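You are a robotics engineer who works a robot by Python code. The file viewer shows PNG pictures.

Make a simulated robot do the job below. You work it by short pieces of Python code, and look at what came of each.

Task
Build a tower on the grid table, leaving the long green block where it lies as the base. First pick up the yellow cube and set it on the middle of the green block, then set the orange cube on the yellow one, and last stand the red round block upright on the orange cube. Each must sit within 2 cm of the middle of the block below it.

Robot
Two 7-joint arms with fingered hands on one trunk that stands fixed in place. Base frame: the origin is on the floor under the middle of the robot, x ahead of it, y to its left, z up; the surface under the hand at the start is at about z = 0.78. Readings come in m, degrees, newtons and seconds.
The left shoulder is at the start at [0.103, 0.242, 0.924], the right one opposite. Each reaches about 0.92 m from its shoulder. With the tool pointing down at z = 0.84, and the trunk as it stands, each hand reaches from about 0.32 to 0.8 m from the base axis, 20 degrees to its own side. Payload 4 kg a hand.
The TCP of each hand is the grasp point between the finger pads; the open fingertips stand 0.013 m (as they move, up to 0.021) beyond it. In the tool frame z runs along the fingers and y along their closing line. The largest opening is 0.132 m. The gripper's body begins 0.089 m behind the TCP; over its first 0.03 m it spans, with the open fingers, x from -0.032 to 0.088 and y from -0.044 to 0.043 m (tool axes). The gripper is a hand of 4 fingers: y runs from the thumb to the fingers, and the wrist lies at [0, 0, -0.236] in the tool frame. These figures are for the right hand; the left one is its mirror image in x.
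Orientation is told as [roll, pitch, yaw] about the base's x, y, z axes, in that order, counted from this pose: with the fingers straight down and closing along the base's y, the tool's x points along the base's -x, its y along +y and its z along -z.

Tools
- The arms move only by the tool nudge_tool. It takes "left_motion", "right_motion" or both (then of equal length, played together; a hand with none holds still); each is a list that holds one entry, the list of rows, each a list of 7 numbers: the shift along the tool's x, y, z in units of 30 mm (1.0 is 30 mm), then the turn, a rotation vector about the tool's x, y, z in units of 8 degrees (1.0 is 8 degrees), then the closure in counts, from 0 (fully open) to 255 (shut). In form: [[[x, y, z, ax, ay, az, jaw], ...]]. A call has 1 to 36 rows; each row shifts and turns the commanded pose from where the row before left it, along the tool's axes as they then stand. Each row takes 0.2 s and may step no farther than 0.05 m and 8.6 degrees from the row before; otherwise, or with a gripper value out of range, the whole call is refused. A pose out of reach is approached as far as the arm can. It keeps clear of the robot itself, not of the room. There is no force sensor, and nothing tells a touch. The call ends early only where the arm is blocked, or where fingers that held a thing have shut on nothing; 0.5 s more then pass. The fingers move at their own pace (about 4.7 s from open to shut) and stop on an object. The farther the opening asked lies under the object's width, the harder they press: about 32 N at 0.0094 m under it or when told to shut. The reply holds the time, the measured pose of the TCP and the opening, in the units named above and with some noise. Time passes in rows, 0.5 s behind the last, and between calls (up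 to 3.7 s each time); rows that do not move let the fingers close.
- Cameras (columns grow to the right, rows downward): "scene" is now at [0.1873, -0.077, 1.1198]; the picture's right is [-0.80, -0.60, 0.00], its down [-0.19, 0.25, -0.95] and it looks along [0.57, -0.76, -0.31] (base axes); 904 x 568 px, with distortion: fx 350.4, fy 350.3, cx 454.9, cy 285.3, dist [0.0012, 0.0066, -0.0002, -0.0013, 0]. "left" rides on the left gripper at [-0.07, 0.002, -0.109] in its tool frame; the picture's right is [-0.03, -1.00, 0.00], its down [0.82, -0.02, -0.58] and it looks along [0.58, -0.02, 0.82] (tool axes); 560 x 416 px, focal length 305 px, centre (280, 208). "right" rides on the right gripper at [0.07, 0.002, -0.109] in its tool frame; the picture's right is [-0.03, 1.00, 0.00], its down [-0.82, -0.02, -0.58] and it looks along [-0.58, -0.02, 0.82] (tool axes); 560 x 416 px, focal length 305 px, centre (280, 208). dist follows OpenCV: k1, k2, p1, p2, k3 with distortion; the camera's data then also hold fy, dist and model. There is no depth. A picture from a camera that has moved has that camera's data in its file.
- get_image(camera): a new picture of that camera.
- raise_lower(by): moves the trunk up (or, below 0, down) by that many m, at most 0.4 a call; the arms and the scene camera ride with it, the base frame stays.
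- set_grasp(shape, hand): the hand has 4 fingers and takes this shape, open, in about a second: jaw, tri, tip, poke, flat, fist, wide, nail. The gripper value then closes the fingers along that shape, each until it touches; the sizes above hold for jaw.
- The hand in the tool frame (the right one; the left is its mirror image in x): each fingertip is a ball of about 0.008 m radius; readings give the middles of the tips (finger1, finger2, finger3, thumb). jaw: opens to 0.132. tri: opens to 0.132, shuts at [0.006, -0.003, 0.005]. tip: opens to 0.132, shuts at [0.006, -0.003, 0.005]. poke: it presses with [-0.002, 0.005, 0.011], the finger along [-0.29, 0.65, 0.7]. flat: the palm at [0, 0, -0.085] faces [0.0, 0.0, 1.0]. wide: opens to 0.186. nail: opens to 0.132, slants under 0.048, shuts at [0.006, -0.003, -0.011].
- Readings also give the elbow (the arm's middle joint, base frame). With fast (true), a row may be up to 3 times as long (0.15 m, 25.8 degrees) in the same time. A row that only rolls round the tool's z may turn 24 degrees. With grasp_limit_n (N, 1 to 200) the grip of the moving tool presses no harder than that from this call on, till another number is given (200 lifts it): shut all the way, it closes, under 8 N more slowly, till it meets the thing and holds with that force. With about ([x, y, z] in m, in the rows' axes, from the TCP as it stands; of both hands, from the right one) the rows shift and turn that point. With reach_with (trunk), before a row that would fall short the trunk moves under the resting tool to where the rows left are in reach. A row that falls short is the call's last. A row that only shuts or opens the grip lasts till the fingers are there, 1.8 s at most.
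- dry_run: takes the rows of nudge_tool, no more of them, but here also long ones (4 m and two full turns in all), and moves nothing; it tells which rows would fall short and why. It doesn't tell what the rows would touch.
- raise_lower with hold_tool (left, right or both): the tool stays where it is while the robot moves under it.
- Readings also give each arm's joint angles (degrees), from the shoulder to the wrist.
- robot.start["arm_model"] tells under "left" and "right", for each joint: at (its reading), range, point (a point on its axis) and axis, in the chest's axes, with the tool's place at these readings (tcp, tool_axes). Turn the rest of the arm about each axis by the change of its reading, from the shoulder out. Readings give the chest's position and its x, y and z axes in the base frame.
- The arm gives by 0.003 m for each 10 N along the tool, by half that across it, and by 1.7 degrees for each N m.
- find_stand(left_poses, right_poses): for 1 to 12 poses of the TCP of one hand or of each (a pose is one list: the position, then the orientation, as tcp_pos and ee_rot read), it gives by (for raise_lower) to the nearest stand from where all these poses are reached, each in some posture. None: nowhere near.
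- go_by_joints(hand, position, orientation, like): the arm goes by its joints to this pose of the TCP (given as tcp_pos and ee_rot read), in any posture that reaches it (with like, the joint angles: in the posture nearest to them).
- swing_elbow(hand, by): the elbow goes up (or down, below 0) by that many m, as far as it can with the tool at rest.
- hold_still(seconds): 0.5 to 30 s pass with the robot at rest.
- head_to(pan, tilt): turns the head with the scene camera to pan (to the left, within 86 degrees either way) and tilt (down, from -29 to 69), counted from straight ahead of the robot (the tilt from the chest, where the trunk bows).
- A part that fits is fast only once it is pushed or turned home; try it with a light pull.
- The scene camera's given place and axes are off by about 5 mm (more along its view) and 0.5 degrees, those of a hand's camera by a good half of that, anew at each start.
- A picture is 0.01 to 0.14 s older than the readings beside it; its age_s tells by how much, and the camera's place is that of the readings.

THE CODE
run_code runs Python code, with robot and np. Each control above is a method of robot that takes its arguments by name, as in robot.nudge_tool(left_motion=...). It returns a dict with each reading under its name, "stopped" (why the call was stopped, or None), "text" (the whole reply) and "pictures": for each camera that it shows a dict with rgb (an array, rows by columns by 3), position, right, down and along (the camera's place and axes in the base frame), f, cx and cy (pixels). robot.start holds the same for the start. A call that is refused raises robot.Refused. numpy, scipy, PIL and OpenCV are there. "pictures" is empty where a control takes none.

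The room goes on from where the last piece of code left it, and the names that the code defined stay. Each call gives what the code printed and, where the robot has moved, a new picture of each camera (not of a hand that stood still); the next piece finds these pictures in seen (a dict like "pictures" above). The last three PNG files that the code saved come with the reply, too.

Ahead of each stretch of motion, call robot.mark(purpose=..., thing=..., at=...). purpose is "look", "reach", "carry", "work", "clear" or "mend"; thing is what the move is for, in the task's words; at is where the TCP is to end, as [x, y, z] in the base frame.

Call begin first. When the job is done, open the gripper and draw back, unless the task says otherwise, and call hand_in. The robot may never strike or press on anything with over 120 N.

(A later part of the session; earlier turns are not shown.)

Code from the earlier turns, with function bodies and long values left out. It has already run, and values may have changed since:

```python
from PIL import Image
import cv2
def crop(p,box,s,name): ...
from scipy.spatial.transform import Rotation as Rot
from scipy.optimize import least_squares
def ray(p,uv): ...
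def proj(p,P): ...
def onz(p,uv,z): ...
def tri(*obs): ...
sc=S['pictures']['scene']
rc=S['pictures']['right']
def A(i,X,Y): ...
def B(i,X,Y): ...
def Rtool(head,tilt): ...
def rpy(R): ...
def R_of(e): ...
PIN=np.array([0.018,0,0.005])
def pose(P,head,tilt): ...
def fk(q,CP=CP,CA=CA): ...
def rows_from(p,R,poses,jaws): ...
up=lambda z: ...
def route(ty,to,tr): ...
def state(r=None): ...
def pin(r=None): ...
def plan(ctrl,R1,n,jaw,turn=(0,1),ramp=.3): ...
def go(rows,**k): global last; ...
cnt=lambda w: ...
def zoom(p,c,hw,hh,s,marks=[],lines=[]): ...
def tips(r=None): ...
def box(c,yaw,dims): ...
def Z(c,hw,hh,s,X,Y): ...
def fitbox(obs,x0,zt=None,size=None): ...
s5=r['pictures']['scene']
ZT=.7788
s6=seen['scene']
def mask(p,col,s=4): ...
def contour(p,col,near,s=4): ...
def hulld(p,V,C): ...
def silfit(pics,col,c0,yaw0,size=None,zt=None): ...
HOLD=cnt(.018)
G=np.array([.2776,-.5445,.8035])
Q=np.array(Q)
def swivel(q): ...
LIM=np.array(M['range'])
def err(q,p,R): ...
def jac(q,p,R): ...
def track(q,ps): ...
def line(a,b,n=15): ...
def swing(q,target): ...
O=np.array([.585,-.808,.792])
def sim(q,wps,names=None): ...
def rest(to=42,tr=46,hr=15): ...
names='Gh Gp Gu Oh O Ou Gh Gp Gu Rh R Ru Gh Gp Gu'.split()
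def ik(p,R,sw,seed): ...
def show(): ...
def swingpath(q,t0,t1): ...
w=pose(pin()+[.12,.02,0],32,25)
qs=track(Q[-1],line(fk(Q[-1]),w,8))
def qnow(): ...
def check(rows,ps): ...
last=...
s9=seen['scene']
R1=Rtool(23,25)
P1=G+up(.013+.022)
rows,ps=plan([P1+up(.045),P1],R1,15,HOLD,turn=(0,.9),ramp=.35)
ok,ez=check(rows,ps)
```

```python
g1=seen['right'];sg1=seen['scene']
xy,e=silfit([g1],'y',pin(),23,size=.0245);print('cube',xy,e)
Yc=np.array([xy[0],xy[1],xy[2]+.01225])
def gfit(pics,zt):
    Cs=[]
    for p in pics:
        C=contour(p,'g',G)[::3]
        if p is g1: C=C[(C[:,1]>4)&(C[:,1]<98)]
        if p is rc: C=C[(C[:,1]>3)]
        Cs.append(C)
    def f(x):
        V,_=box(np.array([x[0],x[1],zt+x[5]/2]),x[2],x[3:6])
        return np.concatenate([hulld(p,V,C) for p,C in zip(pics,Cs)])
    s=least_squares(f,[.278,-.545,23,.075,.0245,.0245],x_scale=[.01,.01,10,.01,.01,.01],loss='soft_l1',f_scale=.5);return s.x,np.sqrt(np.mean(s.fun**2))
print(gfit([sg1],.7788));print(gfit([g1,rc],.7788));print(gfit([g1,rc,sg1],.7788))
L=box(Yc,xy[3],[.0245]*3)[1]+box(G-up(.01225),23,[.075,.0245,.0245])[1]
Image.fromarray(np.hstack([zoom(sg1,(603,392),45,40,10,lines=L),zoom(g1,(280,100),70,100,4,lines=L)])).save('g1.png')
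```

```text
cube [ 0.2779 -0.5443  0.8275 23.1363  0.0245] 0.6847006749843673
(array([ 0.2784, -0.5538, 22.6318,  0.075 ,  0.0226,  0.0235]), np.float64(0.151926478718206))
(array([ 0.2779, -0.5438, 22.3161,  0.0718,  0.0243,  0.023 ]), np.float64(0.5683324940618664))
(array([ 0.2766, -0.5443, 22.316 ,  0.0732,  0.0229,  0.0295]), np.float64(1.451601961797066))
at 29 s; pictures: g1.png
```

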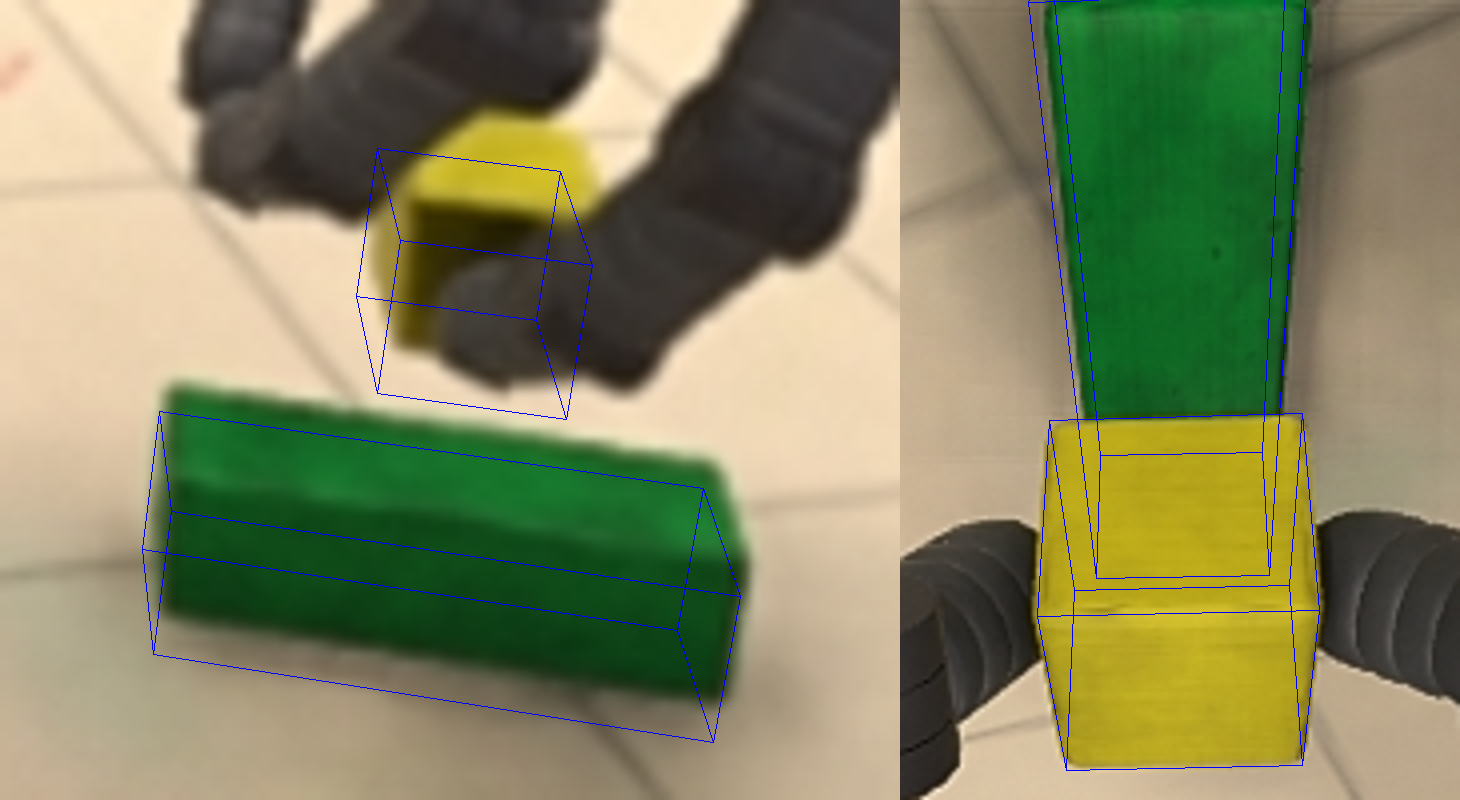

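```python
G=np.array([.2779,-.5438,.8023])
R1=Rtool(22.5,25);P1=pin()+[0,.0005,-.0257]
robot.mark(purpose='carry',thing='yellow cube',at=[float(v) for v in P1-R1@PIN])
rows,ps=plan([P1],R1,6,HOLD,ramp=.45);go(rows)
g2=robot.get_image(camera='right')['pictures']['right'];sg2=robot.get_image(camera='scene')['pictures']['scene']
print(silfit([g2],'y',pin(),23,size=.0245))
Image.fromarray(np.hstack([zoom(sg2,(603,392),45,40,10),zoom(g2,(280,110),70,100,4)])).save('g2.png')
```

```text
max step 0.006654091137676602 0.17417488105636877
stopped None
t: 30.2
right_tcp_pos: [0.2914, -0.5376, 0.8291]
right_ee_rot: [0.1, -25.2, 22.7]
right_gripper_width: 0.0214
right_shape: tip
right_fingertips: [[0.0181, 0.0207, 0.0047], [-0.0179, 0.012, 0.0018], [-0.0174, -0.0121, 0.002], [0.0184, -0.018, 0.0053]]
right_joint angles: [86.6, 138.7, -62.3, 125.5, -55.4, 68.9, 55.7]
right_elbow: [-0.1193, -0.497, 1.0299]
right joints allow a turn about the tool's z of: [130.0, -240.0]
trunk travel left (down, up): [-0.156, 0.6]
chest position: [0.0842, 0.0005, 0.9289]
chest axes: [[0.9455, 0.0, -0.3256], [0.0, 1.0, -0.0003], [0.3256, 0.0003, 0.9455]]
head pan, tilt: [-52.8, 18.1]
pinch [ 0.2783 -0.5431  0.8169]
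(array([ 0.2769, -0.5431,  0.8044, 22.8924,  0.0245]), 0.6927383717650449)
at 30 s; pictures: scene, right, g2.png
```

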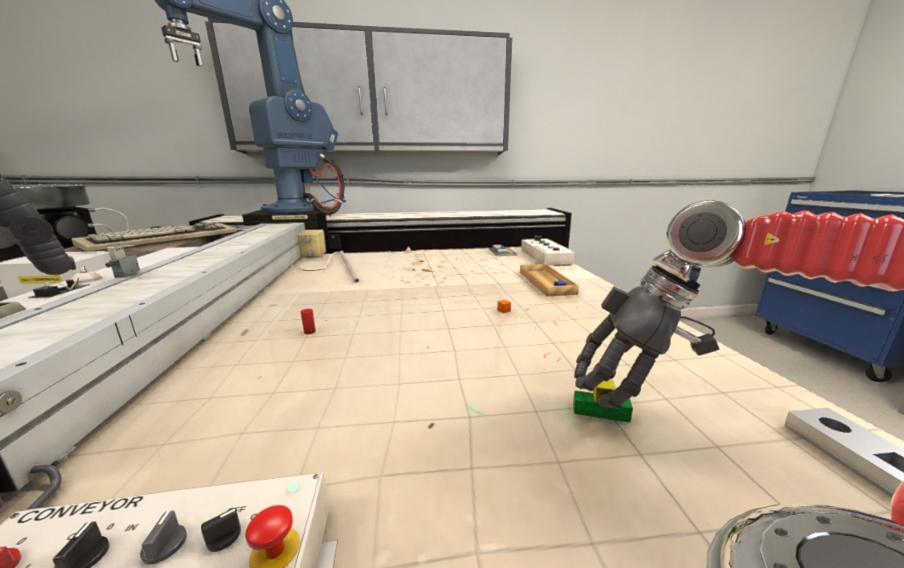

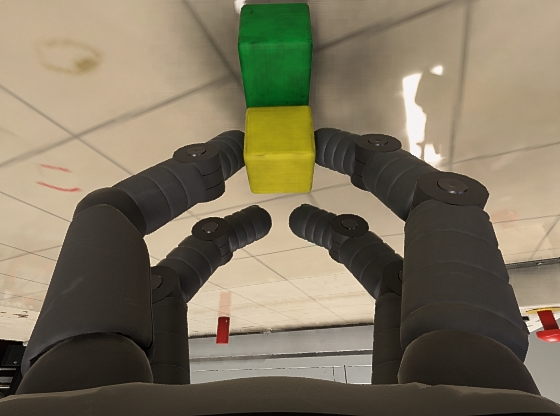

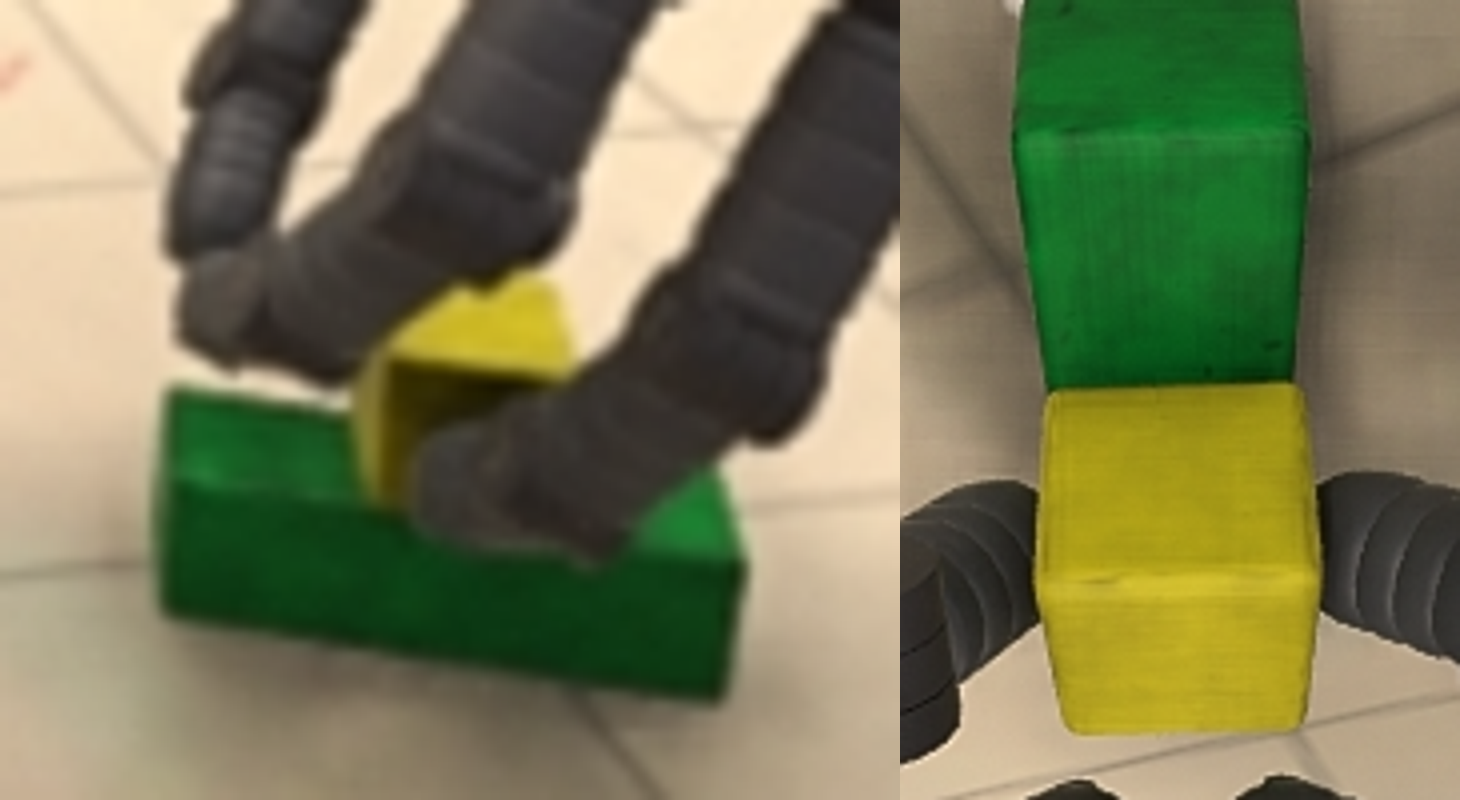

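```python
YT=np.array([.277,-.5431,.8044])
def cen(p,col,near):
    C=contour(p,col,np.array(near));m=cv2.moments(C.astype(np.float32));return np.array([m['m10'],m['m01']])/m['m00']
Rc,e=tri(*[(p,cen(p,'r',[.86,-.445,.803])) for p in (rc,g1,g2)]);print('red',Rc,e)
cor=[(sc,cen(sc,'y',[.755,-.254,.79]),[.7547,-.2542,.791]),(s5,cen(s5,'y',[.593,-.461,.79]),[.593,-.461,.791]),(s6,cen(s6,'y',[.593,-.461,.79]),[.593,-.461,.791]),(sc,cen(sc,'g',G),[.2779,-.5438,.791]),(sg1,cen(sg1,'g',G),[.2779,-.5438,.791]),(sc,cen(sc,'r',Rc),Rc),(sg1,cen(sg1,'r',Rc),Rc)]
def adj(p,x):
    Bm=np.stack([p['right'],p['down'],p['along']],1);B2=Bm@Rot.from_rotvec(x[3:]).as_matrix()
    return dict(p,position=p['position']+Bm@x[:3],right=B2[:,0],down=B2[:,1],along=B2[:,2])
s=least_squares(lambda x:np.concatenate([(proj(adj(p,x),np.array(P))[0]-q)/.5 for p,q,P in cor]+[x/[.005,.005,.008,.008,.008,.008]]),np.zeros(6));XS=s.x;print(XS,s.fun)
for p in (sc,s9,sg1,sg2): print(silfit([adj(p,XS)],'o',O,-16,zt=.7788))
ob=[(adj(sc,XS),i,A(2,*q),1) for i,q in [(6,(270,755)),(2,(318,778)),(0,(376,760)),(7,(268,686)),(3,(318,706)),(1,(378,688)),(5,(325,669))]]
print(fitbox(ob,[.585,-.8,ZT,-16,.0245],zt=ZT))
R1=Rtool(-16,40);P1=np.array([.584,-.803,.792])-R1[:,2]*.045
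for name,c,t in [('a',[pin()+up(.14),P1+up(.08)+[-.05,.02,0],P1],(.1,.9)),('b',[pin()+up(.14),P1+up(.08)+[-.02,.12,0],P1],(.1,.9)),('c',[pin()+up(.14),P1+up(.08)+[-.05,.02,0],P1],(.08,.5)),('d',[pin()+up(.14),P1+up(.08)+[-.02,.12,0],P1],(.08,.5))]:
    rows,ps=plan(c,R1,18,cnt(.052),turn=t);print(name);check(rows,ps)
```

```text
red [ 0.8581 -0.4442  0.8058] [np.float64(0.0003950172596217568), np.float64(0.0010536755736624864), np.float64(0.0006938944011779679)]
[-0.006   0.0016  0.0078 -0.0073  0.0097  0.0043] [-1.722   0.2402  0.1376  0.2057  0.1391  0.1738 -0.3451 -0.0979 -0.2947
 -0.2691  1.3559 -0.1581  1.3614 -0.0218 -1.1913  0.3101  0.9804 -0.9149
  1.2131  0.5436]
(array([  0.5815,  -0.8007,   0.7788, -27.9316,   0.0222]), 0.10075195832273477)
(array([  0.5817,  -0.8009,   0.7788, -14.1141,   0.0221]), 0.10885333079065194)
(array([  0.5817,  -0.8008,   0.7788, -22.389 ,   0.0221]), 0.09887655983785856)
(array([  0.5816,  -0.8009,   0.7788, -18.1268,   0.022 ]), 0.09756900174247432)
(array([  0.5813,  -0.8001,   0.7788, -18.3592,   0.0235]), np.float64(0.20984856293294818))
max step 0.0330989905130015 3.827153649960435
a
elbow z [1.032, 1.034, 1.038, 1.043, 1.049, 1.053, 1.054, 1.054, 1.052, 1.048, 1.041, 1.032, 1.019, 1.003, 0.982, 0.976, 0.982, 0.983] end q [ 13.  99.   8.  63. -75.  57.  79.] max dq 15.1 margin [79.  8. 85. 19. 84. 40. 90.]
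every row is in reach
max step 0.033384803026113255 3.827153649960435
b
elbow z [1.032, 1.034, 1.038, 1.045, 1.052, 1.057, 1.06, 1.06, 1.058, 1.053, 1.046, 1.036, 1.022, 1.007, 0.99, 0.984, 0.986, 0.987] end q [ 14. 100.   6.  63. -74.  56.  79.] max dq 11.0 margin [80.  8. 85. 19. 85. 41. 86.]
every row is in reach
max step 0.03347269972365675 7.289816476115096
c
elbow z [1.032, 1.034, 1.038, 1.044, 1.052, 1.059, 1.066, 1.074, 1.082, 1.075, 1.065, 1.052, 1.034, 1.013, 0.991, 0.984, 0.987, 0.987] end q [ 14. 100.   6.  63. -74.  56.  79.] max dq 12.9 margin [80.  8. 85. 19. 87. 42. 79.]
every row is in reach
max step 0.033589135008276164 7.289816476115096
d
elbow z [1.032, 1.034, 1.038, 1.046, 1.055, 1.065, 1.075, 1.085, 1.095, 1.087, 1.076, 1.061, 1.042, 1.021, 1.002, 0.994, 0.993, 0.994] end q [ 14. 102.   3.  63. -72.  55.  78.] max dq 9.6 margin [80.  8. 85. 19. 89. 42. 72.]
every row is in reach
at 30 s; pictures: scene
```

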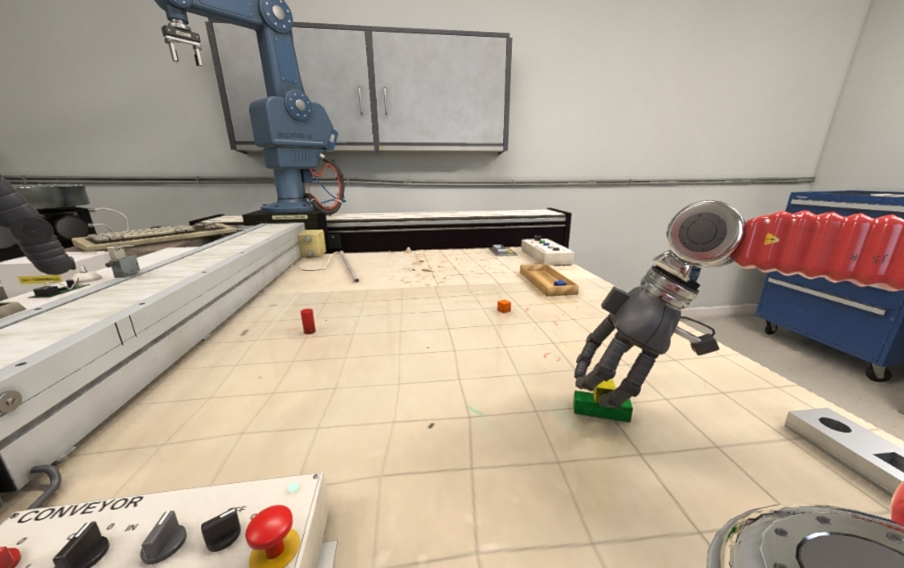

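```python
R1=state()[1];P1=pin()+up(.04)
robot.mark(purpose='clear',thing='yellow cube',at=[float(v) for v in P1-R1@PIN])
rows,ps=plan([P1],R1,4,cnt(.052))
go([[0,0,0,0,0,0,cnt(.04)]]+rows)
g3=robot.get_image(camera='right')['pictures']['right']
print(silfit([g3],'y',YT+up(.012),23,size=.0245),silfit([g3,g2],'y',YT+up(.012),23))
```

```text
max step 0.013280050830163153 4.929126264780324e-15
stopped None
t: 33.2
right_tcp_pos: [0.2921, -0.5391, 0.8646]
right_ee_rot: [0.1, -25.1, 22.5]
right_gripper_width: 0.0513
right_shape: tip
right_fingertips: [[0.0176, 0.0328, 0.0043], [-0.0173, 0.0324, 0.0049], [-0.0177, -0.033, 0.0052], [0.0173, -0.0335, 0.0056]]
right_joint angles: [89.3, 136.4, -56.3, 122.5, -54.3, 76.9, 58.9]
right_elbow: [-0.1155, -0.5056, 1.0196]
right joints allow a turn about the tool's z of: [120.0, -250.0]
trunk travel left (down, up): [-0.156, 0.6]
chest position: [0.0854, -0.0, 0.9289]
chest axes: [[0.9457, 0.0001, -0.325], [0.0, 1.0, 0.0001], [0.325, -0.0001, 0.9457]]
head pan, tilt: [-52.8, 18.1]
pinch [ 0.279  -0.5445  0.8524]
(array([ 0.2777, -0.5446,  0.8041, 22.8811,  0.0245]), 0.45562181450604416) (array([ 0.2772, -0.5436,  0.8043, 22.9175,  0.0242]), 1.7856841649569475)
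at 33 s; pictures: scene, right
```

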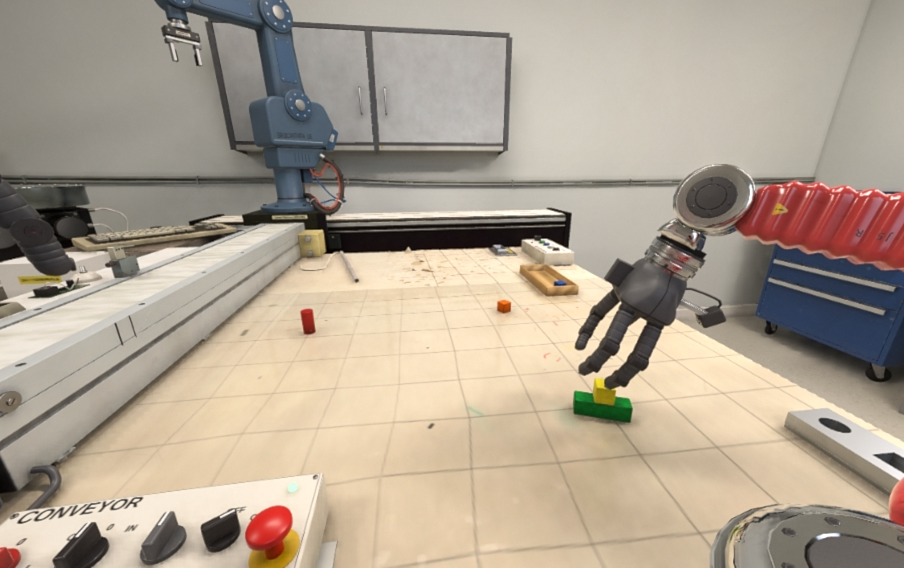

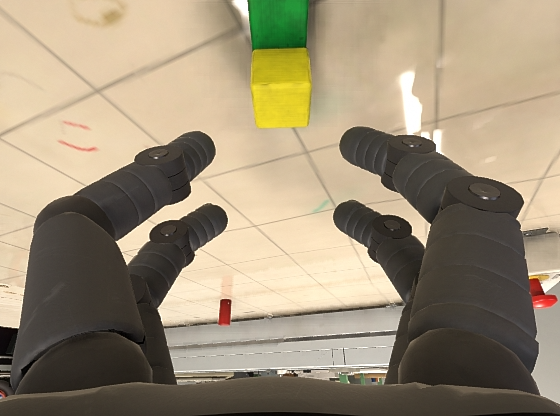

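```python
YT=np.array([.2775,-.544,.8042])
HP=np.array([[x,y,z] for x in(-.026,.026) for y in(-.04,-.02,0,.02,.04) for z in(.012,)]+[[x,y,z] for x in(-.03,.03) for y in(-.062,-.04,.04,.062) for z in(-.01,-.04)]+[[x,y,z] for (x,z) in[(.035,-.09),(.065,-.108),(.083,-.103),(.096,-.13)] for y in(-.045,-.02,0,.02,.045)])
def clear(ps,c,top,r=.018):
    o=[]
    for p,R in ps:
        W=p+HP@R.T;dh=np.maximum(0,np.linalg.norm(W[:,:2]-c[:2],axis=1)-r);dz=np.maximum(0,W[:,2]-top);o.append(round(float(np.hypot(dh,dz).min()),3))
    return o
O=np.array([.5813,-.8003,.792]);R1=Rtool(-18,38);P1=O-R1[:,2]*.045
print(swivel(qnow()))
for name,c,t in [('a',[pin()+[.03,-.02,.05],P1-R1[:,2]*.08,P1],(0,.7)),('b',[pin()+[.12,0,.05],P1+[-.02,.06,.07],P1],(0,.6)),('c',[pin()+[.18,0,.05],P1+[0,.12,.05],P1],(0,.5))]:
    rows,ps=plan(c,R1,16,cnt(.052),turn=t);print(name,clear(ps,YT,.829))
    for ds in (-12,0,4,8,12):
        qs=track(swing(qnow(),swivel(qnow())+ds),ps+line(ps[-1],(O-R1@PIN,R1),3));print('  ',ds,round(min(fk(k)[2][3][2] for k in qs),3),qs[-1].round(0),np.abs(np.diff(qs,axis=0)).max().round(0))
```

```text
88.18228701688662
max step 0.03307389365307335 5.050234748339045
a [0.016, 0.024, 0.032, 0.041, 0.062, 0.082, 0.108, 0.121, 0.13, 0.139, 0.155, 0.175, 0.193, 0.205, 0.211, 0.212]
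   -12 1.018 [ -7. 109.   7.  57. -55.  46.  74.] 9.0
   0 0.874 [  68.   73.  -11.   57. -115.   77.   77.] 16.0
   4 0.892 [  73.   77.  -24.   57. -108.   73.   79.] 8.0
   8 0.903 [  79.   79.  -35.   57. -103.   70.   80.] 8.0
   12 0.911 [  85.   80.  -44.   57. -100.   69.   80.] 8.0
max step 0.03405141647830732 5.89194053972888
b [0.015, 0.02, 0.029, 0.052, 0.078, 0.104, 0.111, 0.118, 0.127, 0.14, 0.158, 0.176, 0.193, 0.205, 0.211, 0.212]
   -12 1.021 [ -7. 110.   5.  57. -53.  46.  74.] 8.0
   0 0.961 [-10. 105.  18.  57. -65.  50.  77.] 22.0
   4 0.885 [  71.   75.  -19.   57. -110.   75.   78.] 8.0
   8 0.899 [  77.   78.  -31.   57. -104.   71.   80.] 8.0
   12 0.909 [  83.   80.  -41.   57. -101.   69.   80.] 8.0
max step 0.035355835362999924 7.070328647674651
c [0.015, 0.018, 0.029, 0.056, 0.086, 0.103, 0.107, 0.117, 0.129, 0.143, 0.158, 0.175, 0.191, 0.203, 0.21, 0.212]
   -12 1.022 [ -6. 110.   5.  57. -52.  45.  73.] 9.0
   0 0.971 [-10. 105.  17.  57. -65.  50.  77.] 15.0
   4 0.883 [  70.   75.  -17.   57. -111.   75.   78.] 9.0
   8 0.898 [  76.   78.  -30.   57. -105.   72.   79.] 9.0
   12 0.908 [  82.   80.  -40.   57. -101.   69.   80.] 9.0
at 33 s; pictures: none, as the robot has not moved
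```

```python
robot.mark(purpose='reach',thing='orange cube',at=[float(v) for v in O-R1@PIN])
last=robot.swing_elbow(hand='right',by=.06);show();print(swivel(qnow()))
rows,ps=plan([pin()+[.13,0,.055],P1+[-.02,.07,.07],P1],R1,16,cnt(.052),turn=(0,.6))
ok,ez=check(rows,ps);print(clear(ps,YT,.829))
worst=min(fk(k)[2][3][2] for k in track(swing(qnow(),swivel(qnow())+6),ps));print(worst)
if ok and worst>.95: go(rows)
```

```text
t: 34.3
right_tcp_pos: [0.2921, -0.5393, 0.8648]
right_ee_rot: [0.1, -25.2, 22.5]
right_gripper_width: 0.0513
right_shape: tip
right_fingertips: [[0.0176, 0.0328, 0.0043], [-0.0173, 0.0324, 0.0049], [-0.0177, -0.033, 0.0052], [0.0173, -0.0335, 0.0056]]
right_joint angles: [77.3, 142.8, -55.3, 122.4, -46.1, 67.8, 50.8]
right_elbow: [-0.1143, -0.4755, 1.0783]
trunk travel left (down, up): [-0.156, 0.6]
chest position: [0.0867, 0.0008, 0.928]
chest axes: [[0.9453, 0.0001, -0.3261], [0.0, 1.0, 0.0003], [0.3261, -0.0003, 0.9453]]
head pan, tilt: [-52.8, 18.1]
pinch [ 0.279  -0.5447  0.8526]
75.20100218145649
max step 0.034295087319439574 5.887928281580428
elbow z [1.079, 1.084, 1.092, 1.102, 1.112, 1.121, 1.128, 1.134, 1.138, 1.126, 1.108, 1.087, 1.067, 1.052, 1.044, 1.042] end q [ 11. 111.  -9.  63. -55.  48.  77.] max dq 7.9 margin [ 77.   5.  92.  22. 107.  48.  78.]
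every row is in reach
[0.015, 0.02, 0.03, 0.053, 0.08, 0.107, 0.113, 0.12, 0.13, 0.142, 0.158, 0.176, 0.193, 0.205, 0.21, 0.212]
1.0181980683410299
stopped None
t: 37.9
right_tcp_pos: [0.565, -0.7939, 0.8442]
right_ee_rot: [-0.4, -37.9, -17.8]
right_gripper_width: 0.0511
right_shape: tip
right_fingertips: [[0.0176, 0.0328, 0.0043], [-0.0173, 0.0324, 0.0049], [-0.0177, -0.033, 0.0052], [0.0173, -0.0335, 0.0056]]
right_joint angles: [13.2, 106.2, -1.5, 63.9, -66.8, 53.0, 80.7]
right_elbow: [0.144, -0.5805, 1.0187]
right joints allow a turn about the tool's z of: [150.0, -250.0]
trunk travel left (down, up): [-0.156, 0.6]
chest position: [0.0855, -0.0001, 0.9295]
chest axes: [[0.9456, 0.0001, -0.3254], [0.0, 1.0, 0.0001], [0.3254, -0.0001, 0.9456]]
head pan, tilt: [-52.8, 18.1]
pinch [ 0.5544 -0.7905  0.8292]
at 38 s; pictures: scene, right
```

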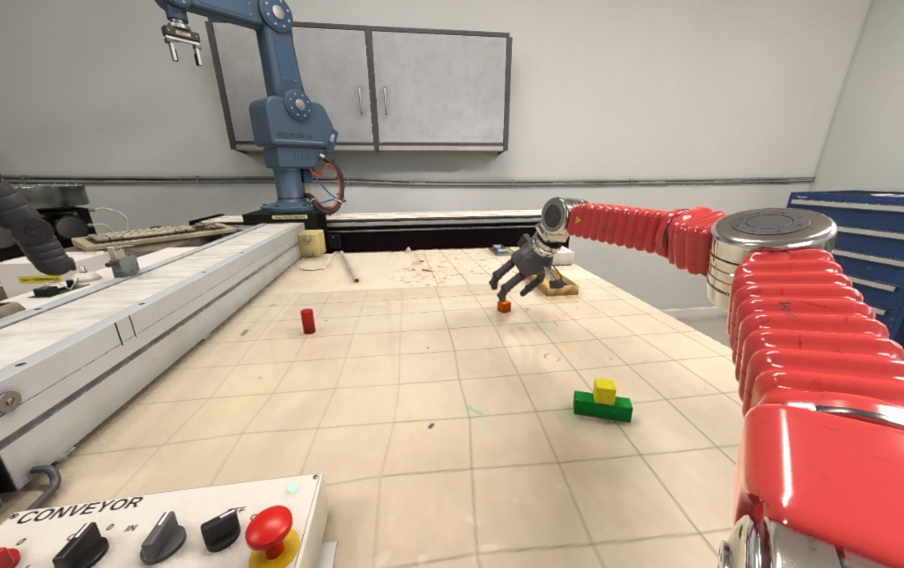

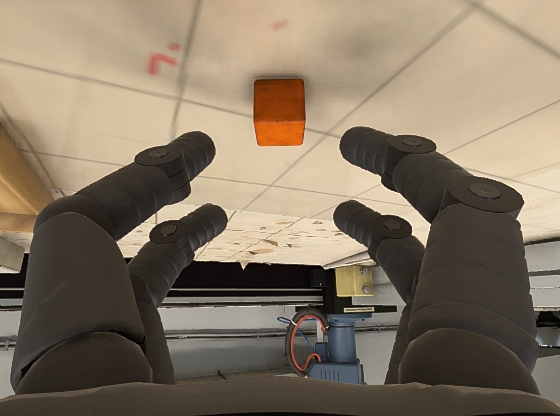

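```python
o1=seen['right'];so1=seen['scene']
print(silfit([o1],'o',O,-18,zt=.7787),silfit([o1],'o',O,-18,size=.0245),silfit([o1,adj(sg2,XS)],'o',O,-18))
print(tri((o1,cen(o1,'o',O)),(adj(sg2,XS),cen(sg2,'o',O))))
x,_=silfit([o1],'o',O,-18,zt=.7787)
Image.fromarray(zoom(o1,(279,112),45,45,8,lines=box(np.array([x[0],x[1],x[2]+x[4]/2]),x[3],[x[4]]*3)[1])).save('o1.png')
```

```text
(array([  0.5838,  -0.8029,   0.7787, -18.4333,   0.0248]), 0.35291389998845935) (array([  0.5821,  -0.8023,   0.7801, -18.4333,   0.0245]), 0.35291389993219585) (array([  0.584 ,  -0.803 ,   0.7785, -18.4485,   0.0248]), 0.5510589366316667)
(array([ 0.5829, -0.8027,  0.7895]), [np.float64(0.000712839308187757), np.float64(0.0007128393081877071)])
at 38 s; pictures: o1.png
```

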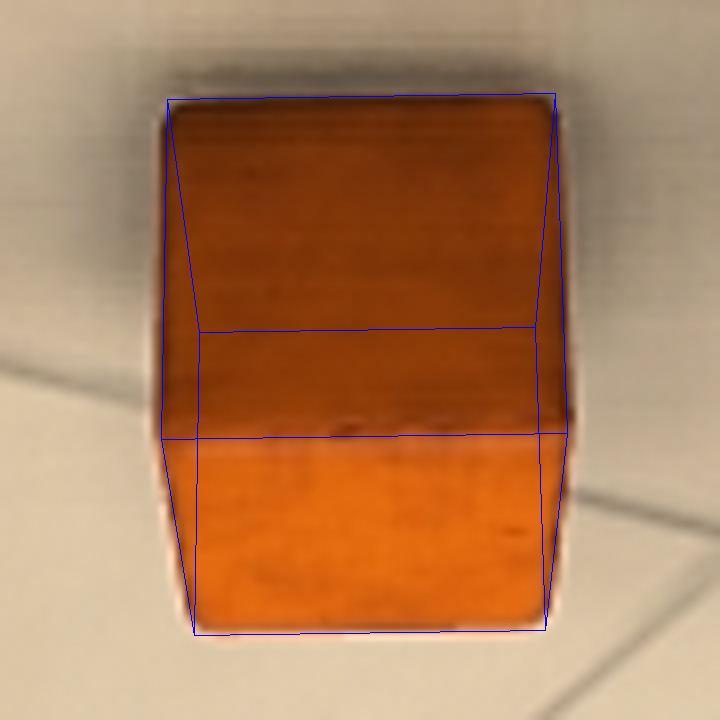

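```python
R1=Rtool(-18.4,38);O=np.array([.5832,-.8027,.7925])+R1[:,1]*.0003
robot.mark(purpose='reach',thing='orange cube',at=[float(v) for v in O-R1@PIN])
rows,ps=plan([O-R1[:,2]*.02,O],R1,6,cnt(.037))
ok,ez=check(rows,ps)
if ok and ez>.93: go(rows+[[0,0,0,0,0,0,HOLD]],grasp_limit_n=5)
```

```text
max step 0.010698201382143281 0.10755461488642054
elbow z [1.018, 1.017, 1.015, 1.014, 1.012, 1.011] end q [ -9. 108.  11.  56. -58.  48.  75.] max dq 5.0 margin [ 57.  39. 136.  54.  98.  62.  92.]
every row is in reach
stopped None
t: 40.6
right_tcp_pos: [0.5936, -0.8072, 0.8072]
right_ee_rot: [0.2, -37.9, -18.6]
right_gripper_width: 0.0204
right_shape: tip
right_fingertips: [[0.0179, 0.0194, 0.0047], [-0.0177, 0.0107, 0.0021], [-0.0175, -0.0119, 0.0022], [0.018, -0.0184, 0.0045]]
right_joint angles: [-9.0, 108.3, 10.8, 55.6, -57.1, 47.5, 75.2]
right_elbow: [0.1851, -0.5753, 1.0127]
right joints allow a turn about the tool's z of: [140.0, -250.0]
trunk travel left (down, up): [-0.156, 0.6]
chest position: [0.0856, -0.0001, 0.9295]
chest axes: [[0.9456, 0.0, -0.3255], [0.0, 1.0, 0.0001], [0.3255, -0.0001, 0.9456]]
head pan, tilt: [-52.8, 18.1]
pinch [ 0.5831 -0.8036  0.7922]
at 41 s; pictures: scene, right
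```

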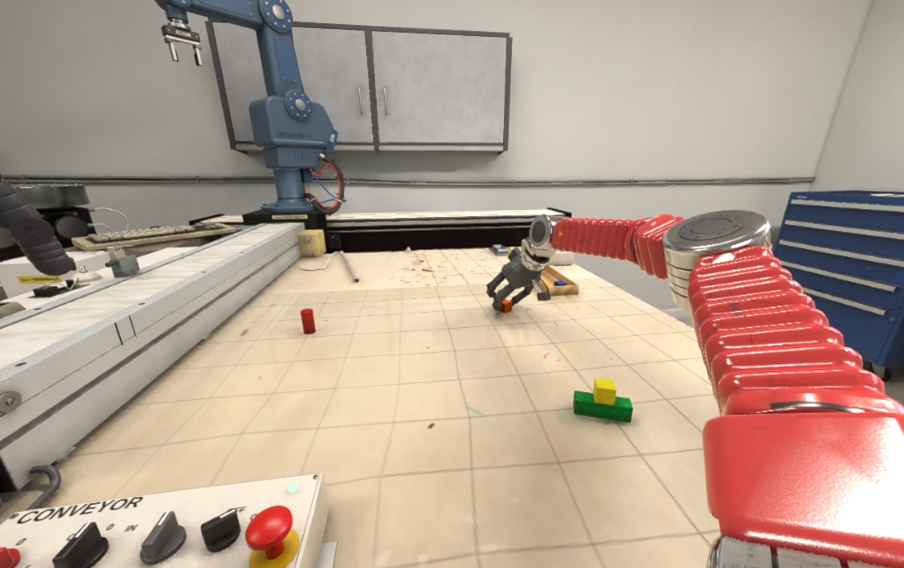

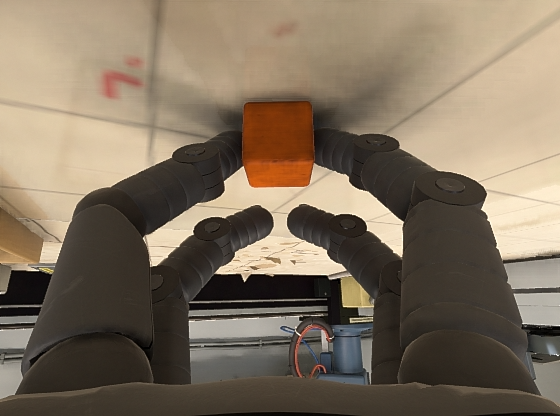

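```python
o2=seen['right'];sto2=last
xo,e=silfit([o2],'o',O,-18,size=.0246);print(xo,e,silfit([o1,o2],'o',O,-18))
R1=Rtool(22.8,38);PO=np.array([.2775,-.544,.7922+.050]);P1=PO+up(.022)
print(swivel(qnow()))
for name,c,t in [('a',[pin()+up(.10),P1+up(.05),P1],(.05,.95)),('b',[pin()+up(.10),np.array([.50,-.56,.89]),P1+up(.04),P1],(.25,.95)),('c',[pin()+up(.10),np.array([.58,-.50,.89]),P1+up(.04),P1],(.45,.97))]:
    rows,ps=plan(c,R1,22,HOLD,turn=t,ramp=.38);print(name,clear(ps,YT,.829)[-8:])
    for ds in (-10,0,4):
        qs=track(swing(qnow(),swivel(qnow())+ds),ps);print('  ',ds,round(min(fk(k)[2][3][2] for k in qs),3),qs[-1].round(0),round(swivel(qs[-1])),np.abs(np.diff(qs,axis=0)).max().round(0))
```

```text
[  0.5819  -0.8039   0.7786 -18.7877   0.0246] 0.5798707232623176 (array([  0.5886,  -0.806 ,   0.7742, -19.1   ,   0.026 ]), 1.504931070764292)
66.58637791109976
max step 0.02985119621106978 3.0457499720758285
a [0.069, 0.054, 0.047, 0.043, 0.037, 0.031, 0.026, 0.025]
   -10 1.032 [ 86. 146. -63. 122. -40.  64.  42.] 81 11.0
   0 1.0 [ 94. 142. -63. 122. -46.  69.  48.] 89 18.0
   4 0.968 [ 95. 142. -63. 122. -46.  70.  49.] 91 30.0
max step 0.031181082176282442 3.915964249811778
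b [0.082, 0.064, 0.051, 0.043, 0.037, 0.031, 0.026, 0.025]
   -10 1.032 [ 88. 145. -62. 122. -41.  65.  44.] 83 8.0
   0 1.0 [ 95. 142. -63. 122. -47.  70.  49.] 91 11.0
   4 0.985 [ 98. 141. -63. 122. -49.  72.  51.] 94 18.0
max step 0.03299018742183445 5.271490336285077
c [0.095, 0.073, 0.054, 0.043, 0.037, 0.031, 0.026, 0.025]
   -10 1.028 [ 89. 144. -62. 122. -42.  66.  45.] 85 8.0
   0 0.992 [ 97. 141. -63. 122. -48.  71.  50.] 93 9.0
   4 0.976 [100. 140. -63. 122. -50.  74.  53.] 96 12.0
at 41 s; pictures: none, as the robot has not moved
```

```python
robot.mark(purpose='carry',thing='orange cube',at=[float(v) for v in PO-R1@PIN])
rows,ps=plan([pin()+up(.10),np.array([.52,-.55,.89]),P1+up(.04),P1],R1,24,HOLD,turn=(.3,.95),ramp=.4)
ok,ez=check(rows,ps)
if ok and ez>.95: go(rows)
```

```text
max step 0.029610774470783217 3.961885017874978
elbow z [1.012, 1.014, 1.018, 1.023, 1.029, 1.034, 1.038, 1.043, 1.051, 1.054, 1.057, 1.059, 1.059, 1.057, 1.052, 1.044, 1.036, 1.026, 1.017, 1.009, 1.004, 1.001, 0.999, 0.999] end q [ 95. 142. -63. 122. -47.  70.  49.] max dq 9.7 margin [56.  5. 84. 22. 90. 44. 74.]
every row is in reach
stopped None
t: 45.7
right_tcp_pos: [0.2858, -0.5402, 0.8779]
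right_ee_rot: [0.2, -38.0, 22.9]
right_gripper_width: 0.0199
right_shape: tip
right_fingertips: [[0.0179, 0.0194, 0.0047], [-0.0176, 0.0106, 0.0016], [-0.0175, -0.0119, 0.0022], [0.018, -0.0184, 0.0045]]
right_joint angles: [102.1, 139.4, -63.1, 122.0, -50.8, 74.9, 53.6]
right_elbow: [-0.1453, -0.4915, 0.9682]
right joints allow a turn about the tool's z of: [130.0, -240.0]
trunk travel left (down, up): [-0.156, 0.6]
chest position: [0.0852, -0.0001, 0.9291]
chest axes: [[0.9455, 0.0001, -0.3255], [0.0, 1.0, 0.0001], [0.3255, -0.0001, 0.9455]]
head pan, tilt: [-52.8, 18.1]
pinch [ 0.2756 -0.5445  0.8629]
at 46 s; pictures: scene, right
```

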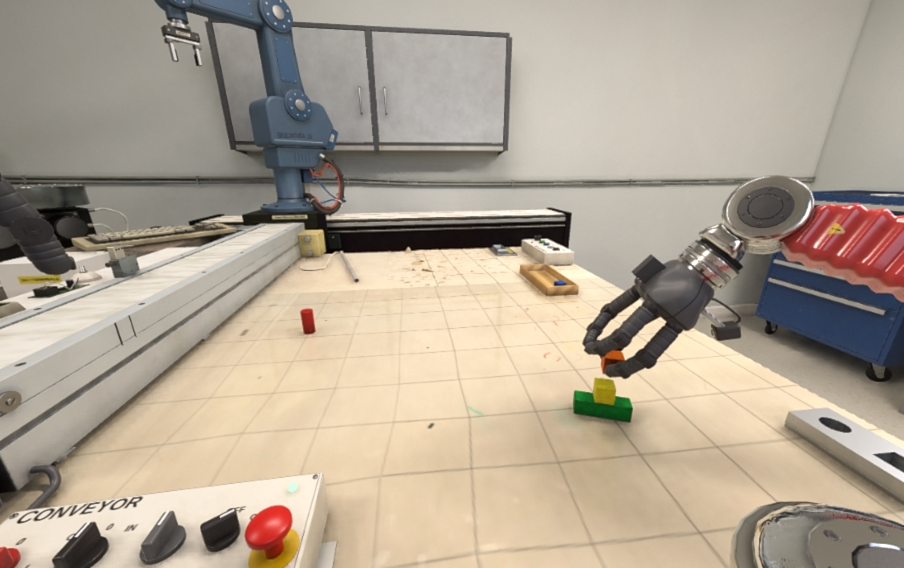

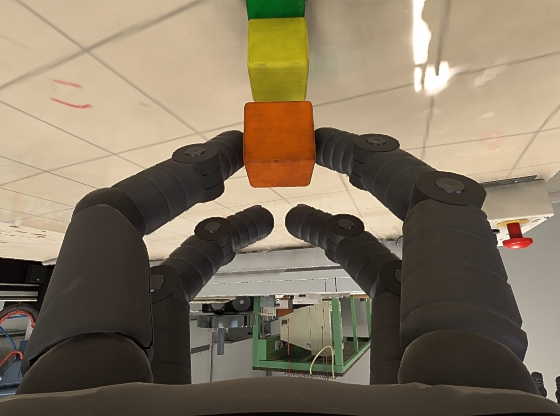

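```python
o3=seen['right'];so3=seen['scene']
xo,e=silfit([o3],'o',pin(),23,size=.0248);print(xo,e)
xy,e=silfit([o3],'y',YT+up(.012),23,size=.0245);print(xy,e,silfit([o3],'y',YT+up(.012),23,zt=.8042))
bx=lambda x:box(np.array([x[0],x[1],x[2]+x[4]/2]),x[3],[x[4]]*3)[1]
L=bx(xo)+bx([*YT,22.9,.0245])
Image.fromarray(np.hstack([zoom(adj(so3,XS),(607,382),45,40,10,lines=L),zoom(o3,(280,100),70,100,4,lines=L)])).save('o3.png')
```

```text
[ 0.2744 -0.5457  0.8488 22.2908  0.0248] 0.623663994923751
[ 0.2783 -0.5438  0.8036 22.9928  0.0245] 0.6215504843342913 (array([ 0.2778, -0.544 ,  0.8042, 22.9928,  0.0244]), 0.6215505870144484)
at 46 s; pictures: o3.png
```

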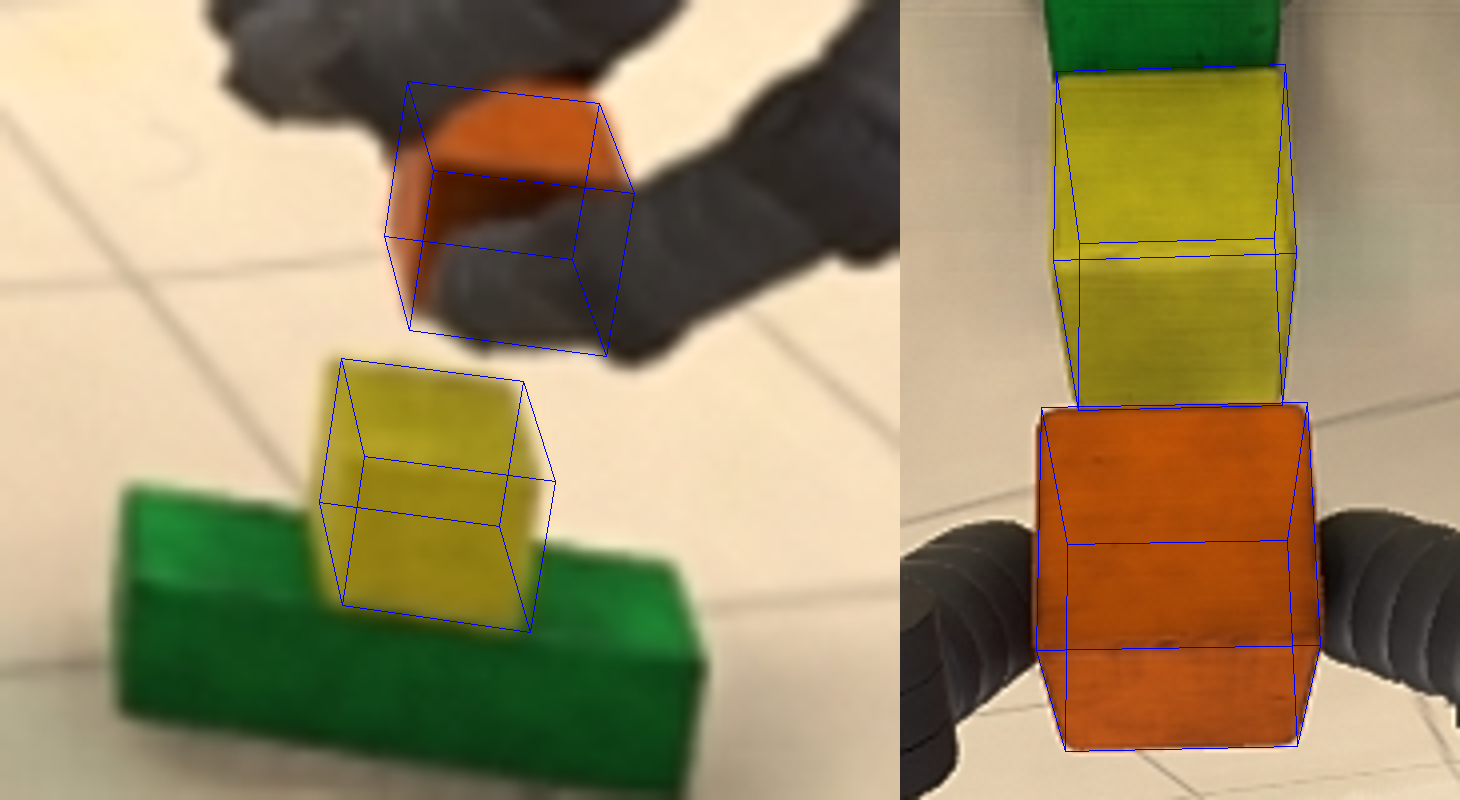

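```python
R1=Rtool(23.3,38);P1=pin()+[.0042,.002,-.0208]
robot.mark(purpose='carry',thing='orange cube',at=[float(v) for v in P1-R1@PIN])
rows,ps=plan([P1+up(.012),P1],R1,6,HOLD,ramp=.45);go(rows)
o4=robot.get_image(camera='right')['pictures']['right'];so4=robot.get_image(camera='scene')['pictures']['scene']
print(silfit([o4],'o',pin(),23,size=.0248),cen(o3,'o',xo[:3]+up(.012)),cen(o4,'o',pin()))
Image.fromarray(np.hstack([zoom(so4,(607,382),45,40,10),zoom(o4,(280,100),70,100,4)])).save('o4.png')
```

```text
max step 0.005585520327803153 0.0827179917591086
stopped None
t: 47.3
right_tcp_pos: [0.291, -0.538, 0.8573]
right_ee_rot: [-0.5, -38.1, 23.0]
right_gripper_width: 0.02
right_shape: tip
right_fingertips: [[0.0179, 0.0194, 0.0047], [-0.0176, 0.0106, 0.0016], [-0.0175, -0.0119, 0.0022], [0.018, -0.0184, 0.0045]]
right_joint angles: [102.5, 139.9, -66.8, 124.0, -52.8, 71.5, 52.8]
right_elbow: [-0.1449, -0.4917, 0.9652]
right joints allow a turn about the tool's z of: [130.0, -240.0]
trunk travel left (down, up): [-0.156, 0.6]
chest position: [0.0854, 0.0, 0.9291]
chest axes: [[0.9455, 0.0, -0.3257], [0.0, 1.0, -0.0001], [0.3257, 0.0001, 0.9455]]
head pan, tilt: [-52.8, 18.1]
pinch [ 0.2808 -0.5424  0.8423]
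(array([ 0.2804, -0.5423,  0.829 , 22.3024,  0.0248]), 0.7322789121590012) [278.6838 143.0836] [278.0082 144.495 ]
at 47 s; pictures: scene, right, o4.png
```

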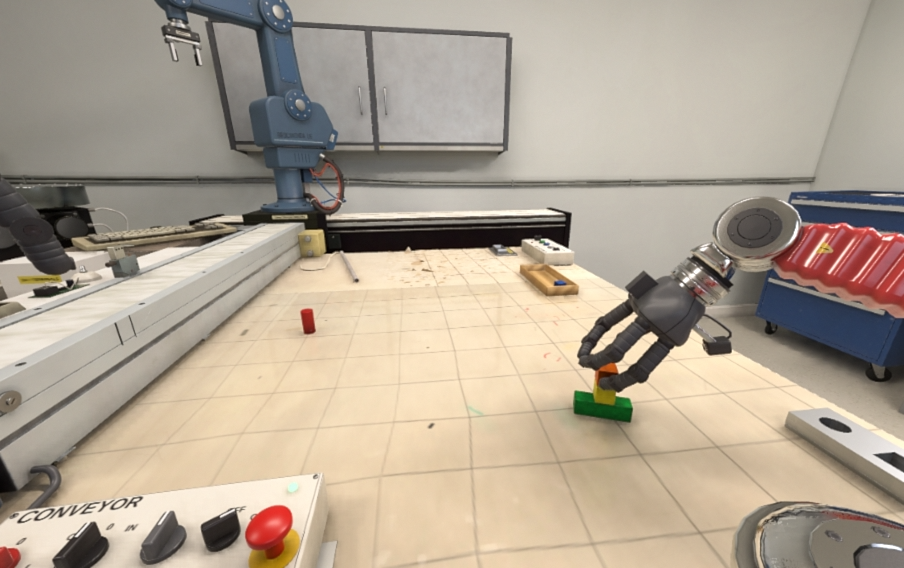

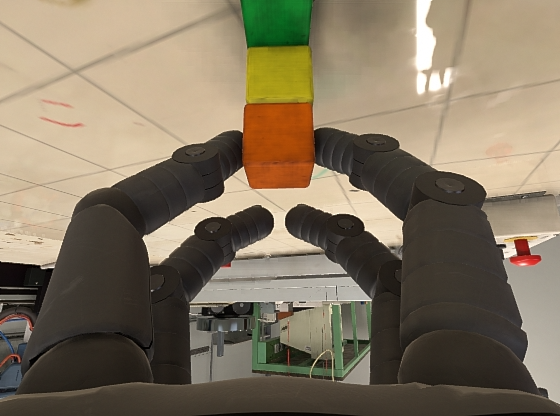

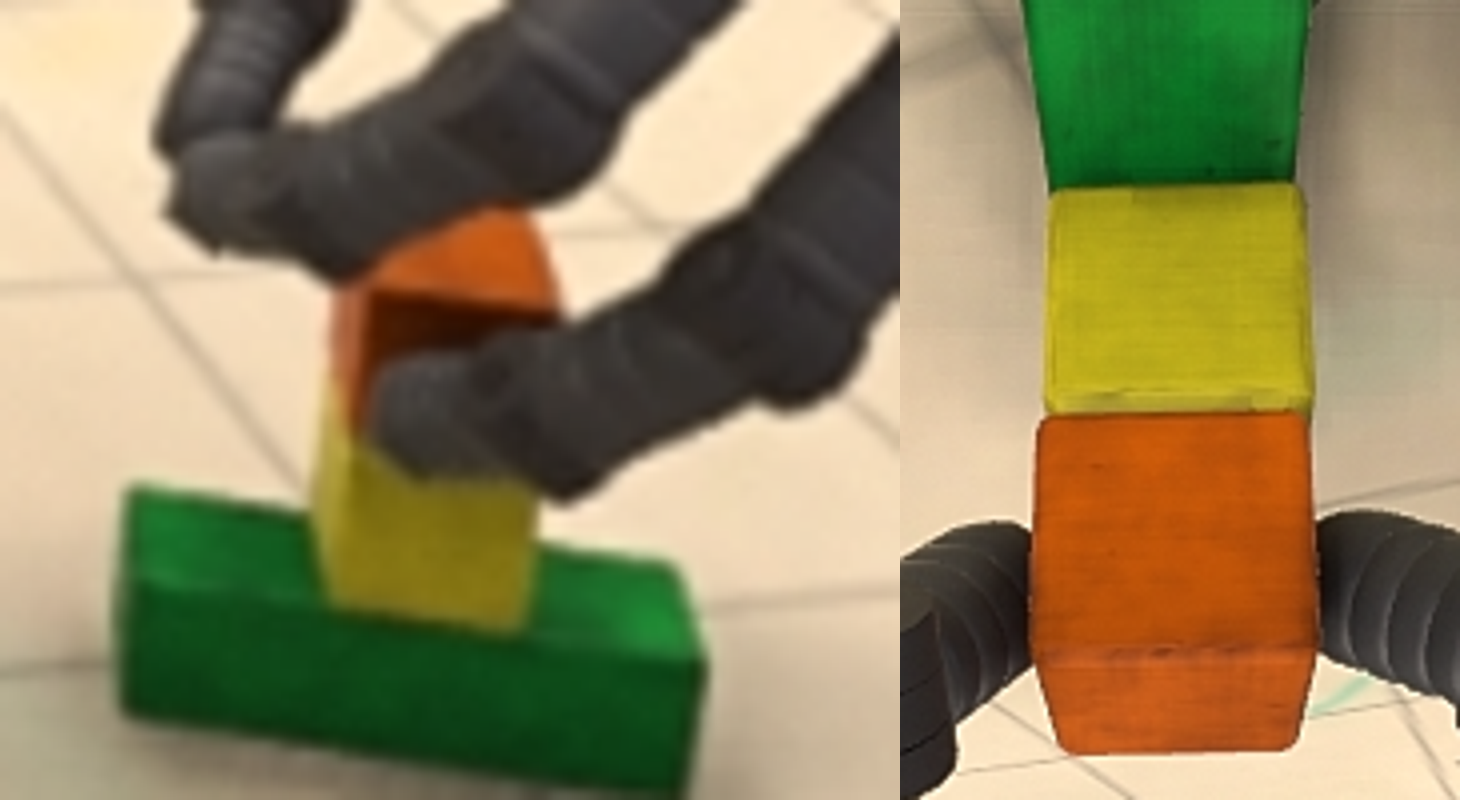

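```python
R1=state()[1];P1=pin()+up(.045)
robot.mark(purpose='clear',thing='orange cube',at=[float(v) for v in P1-R1@PIN])
rows,ps=plan([P1],R1,4,cnt(.052))
go([[0,0,0,0,0,0,cnt(.04)]]+rows)
o5=robot.get_image(camera='right')['pictures']['right']
OT=np.array([.28,-.5425,.829])
print(silfit([o5],'o',OT+up(.012),23,size=.0248),silfit([o5],'o',OT+up(.012),23,zt=.829))
print(swivel(qnow()))
RD=np.array([.8581,-.4442,.811])
for tr in (42,45):
  R1=Rtool(-13,tr);P1=RD-R1[:,2]*.05
  for name,c,t in [('a',[pin()+[.04,.01,.05],P1-R1[:,2]*.08,P1],(.05,.9)),('b',[pin()+[.04,.01,.05],P1-R1[:,2]*.08,P1],(.0,.4))]:
    rows,ps=plan(c,R1,20,cnt(.052),turn=t);print(tr,name,clear(ps,OT,.854)[:9])
    for ds in (-25,-15,0,5):
        qs=track(swing(qnow(),swivel(qnow())+ds),ps+line(ps[-1],(RD-R1@PIN,R1),3));print('  ',ds,round(min(fk(k)[2][3][2] for k in qs),3),qs[-1].round(0),np.abs(np.diff(qs,axis=0)).max().round(0),round(swivel(qs[-1])))
```

```text
max step 0.014940057183933543 9.612748983384983e-15
stopped None
t: 49.8
right_tcp_pos: [0.2911, -0.5372, 0.9013]
right_ee_rot: [-0.3, -38.4, 23.6]
right_gripper_width: 0.0514
right_shape: tip
right_fingertips: [[0.0177, 0.0342, 0.0055], [-0.0183, 0.0344, 0.0049], [-0.0172, -0.034, 0.0055], [0.0179, -0.0343, 0.0053]]
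right_joint angles: [100.6, 138.0, -58.9, 120.3, -49.0, 76.7, 54.8]
right_elbow: [-0.1344, -0.4992, 0.9738]
right joints allow a turn about the tool's z of: [130.0, -250.0]
trunk travel left (down, up): [-0.156, 0.6]
chest position: [0.0852, -0.0001, 0.9295]
chest axes: [[0.9457, 0.0, -0.3251], [0.0, 1.0, 0.0], [0.3251, 0.0, 0.9457]]
head pan, tilt: [-52.8, 18.1]
pinch [ 0.281  -0.5416  0.8862]
(array([ 0.2808, -0.5442,  0.8292, 22.2237,  0.0248]), 0.4809561528364786) (array([ 0.281 , -0.5441,  0.829 , 22.2237,  0.0248]), 0.48095616594633145)
99.192698875044
max step 0.03786835331695924 2.865482046943906
42 a [0.024, 0.03, 0.038, 0.057, 0.086, 0.1, 0.105, 0.119, 0.135]
   -25 1.055 [-41. 147.  28.  53. -57.  36. 115.] 9.0 41
   -15 1.042 [-41. 147.  30.  53. -59.  37. 116.] 10.0 42
   0 0.976 [-43. 147.  38.  52. -68.  40. 118.] 30.0 49
   5 0.874 [  97.   34.  -41.   52. -140.   75.  108.] 13.0 132
max step 0.037923244899644326 6.089149349755787
42 b [0.024, 0.03, 0.038, 0.057, 0.086, 0.097, 0.099, 0.112, 0.129]
   -25 1.052 [-41. 147.  31.  53. -60.  37. 116.] 12.0 43
   -15 1.042 [-42. 147.  31.  53. -61.  37. 116.] 12.0 43
   0 0.976 [-43. 147.  37.  52. -67.  39. 118.] 15.0 48
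   5 0.954 [-45. 146.  42.  52. -72.  41. 119.] 26.0 52
max step 0.037655144532438345 2.896488195490478
45 a [0.024, 0.03, 0.038, 0.057, 0.085, 0.097, 0.102, 0.114, 0.129]
   -25 1.064 [-38. 147.  24.  58. -60.  30. 121.] 9.0 38
   -15 1.042 [-39. 147.  28.  57. -64.  32. 122.] 10.0 41
   0 0.976 [-42. 146.  36.  57. -73.  35. 124.] 28.0 48
   5 0.87 [  95.   35.  -42.   57. -140.   73.  111.] 12.0 131
max step 0.03777431665670216 6.15503741541726
45 b [0.024, 0.03, 0.038, 0.057, 0.085, 0.093, 0.093, 0.104, 0.12]
   -25 1.06 [-40. 147.  28.  57. -65.  32. 122.] 12.0 41
   -15 1.042 [-40. 147.  29.  57. -65.  32. 122.] 13.0 42
   0 0.976 [-42. 147.  36.  57. -72.  35. 124.] 16.0 47
   5 0.954 [-43. 145.  40.  57. -77.  37. 125.] 27.0 51
at 50 s; pictures: scene, right
```

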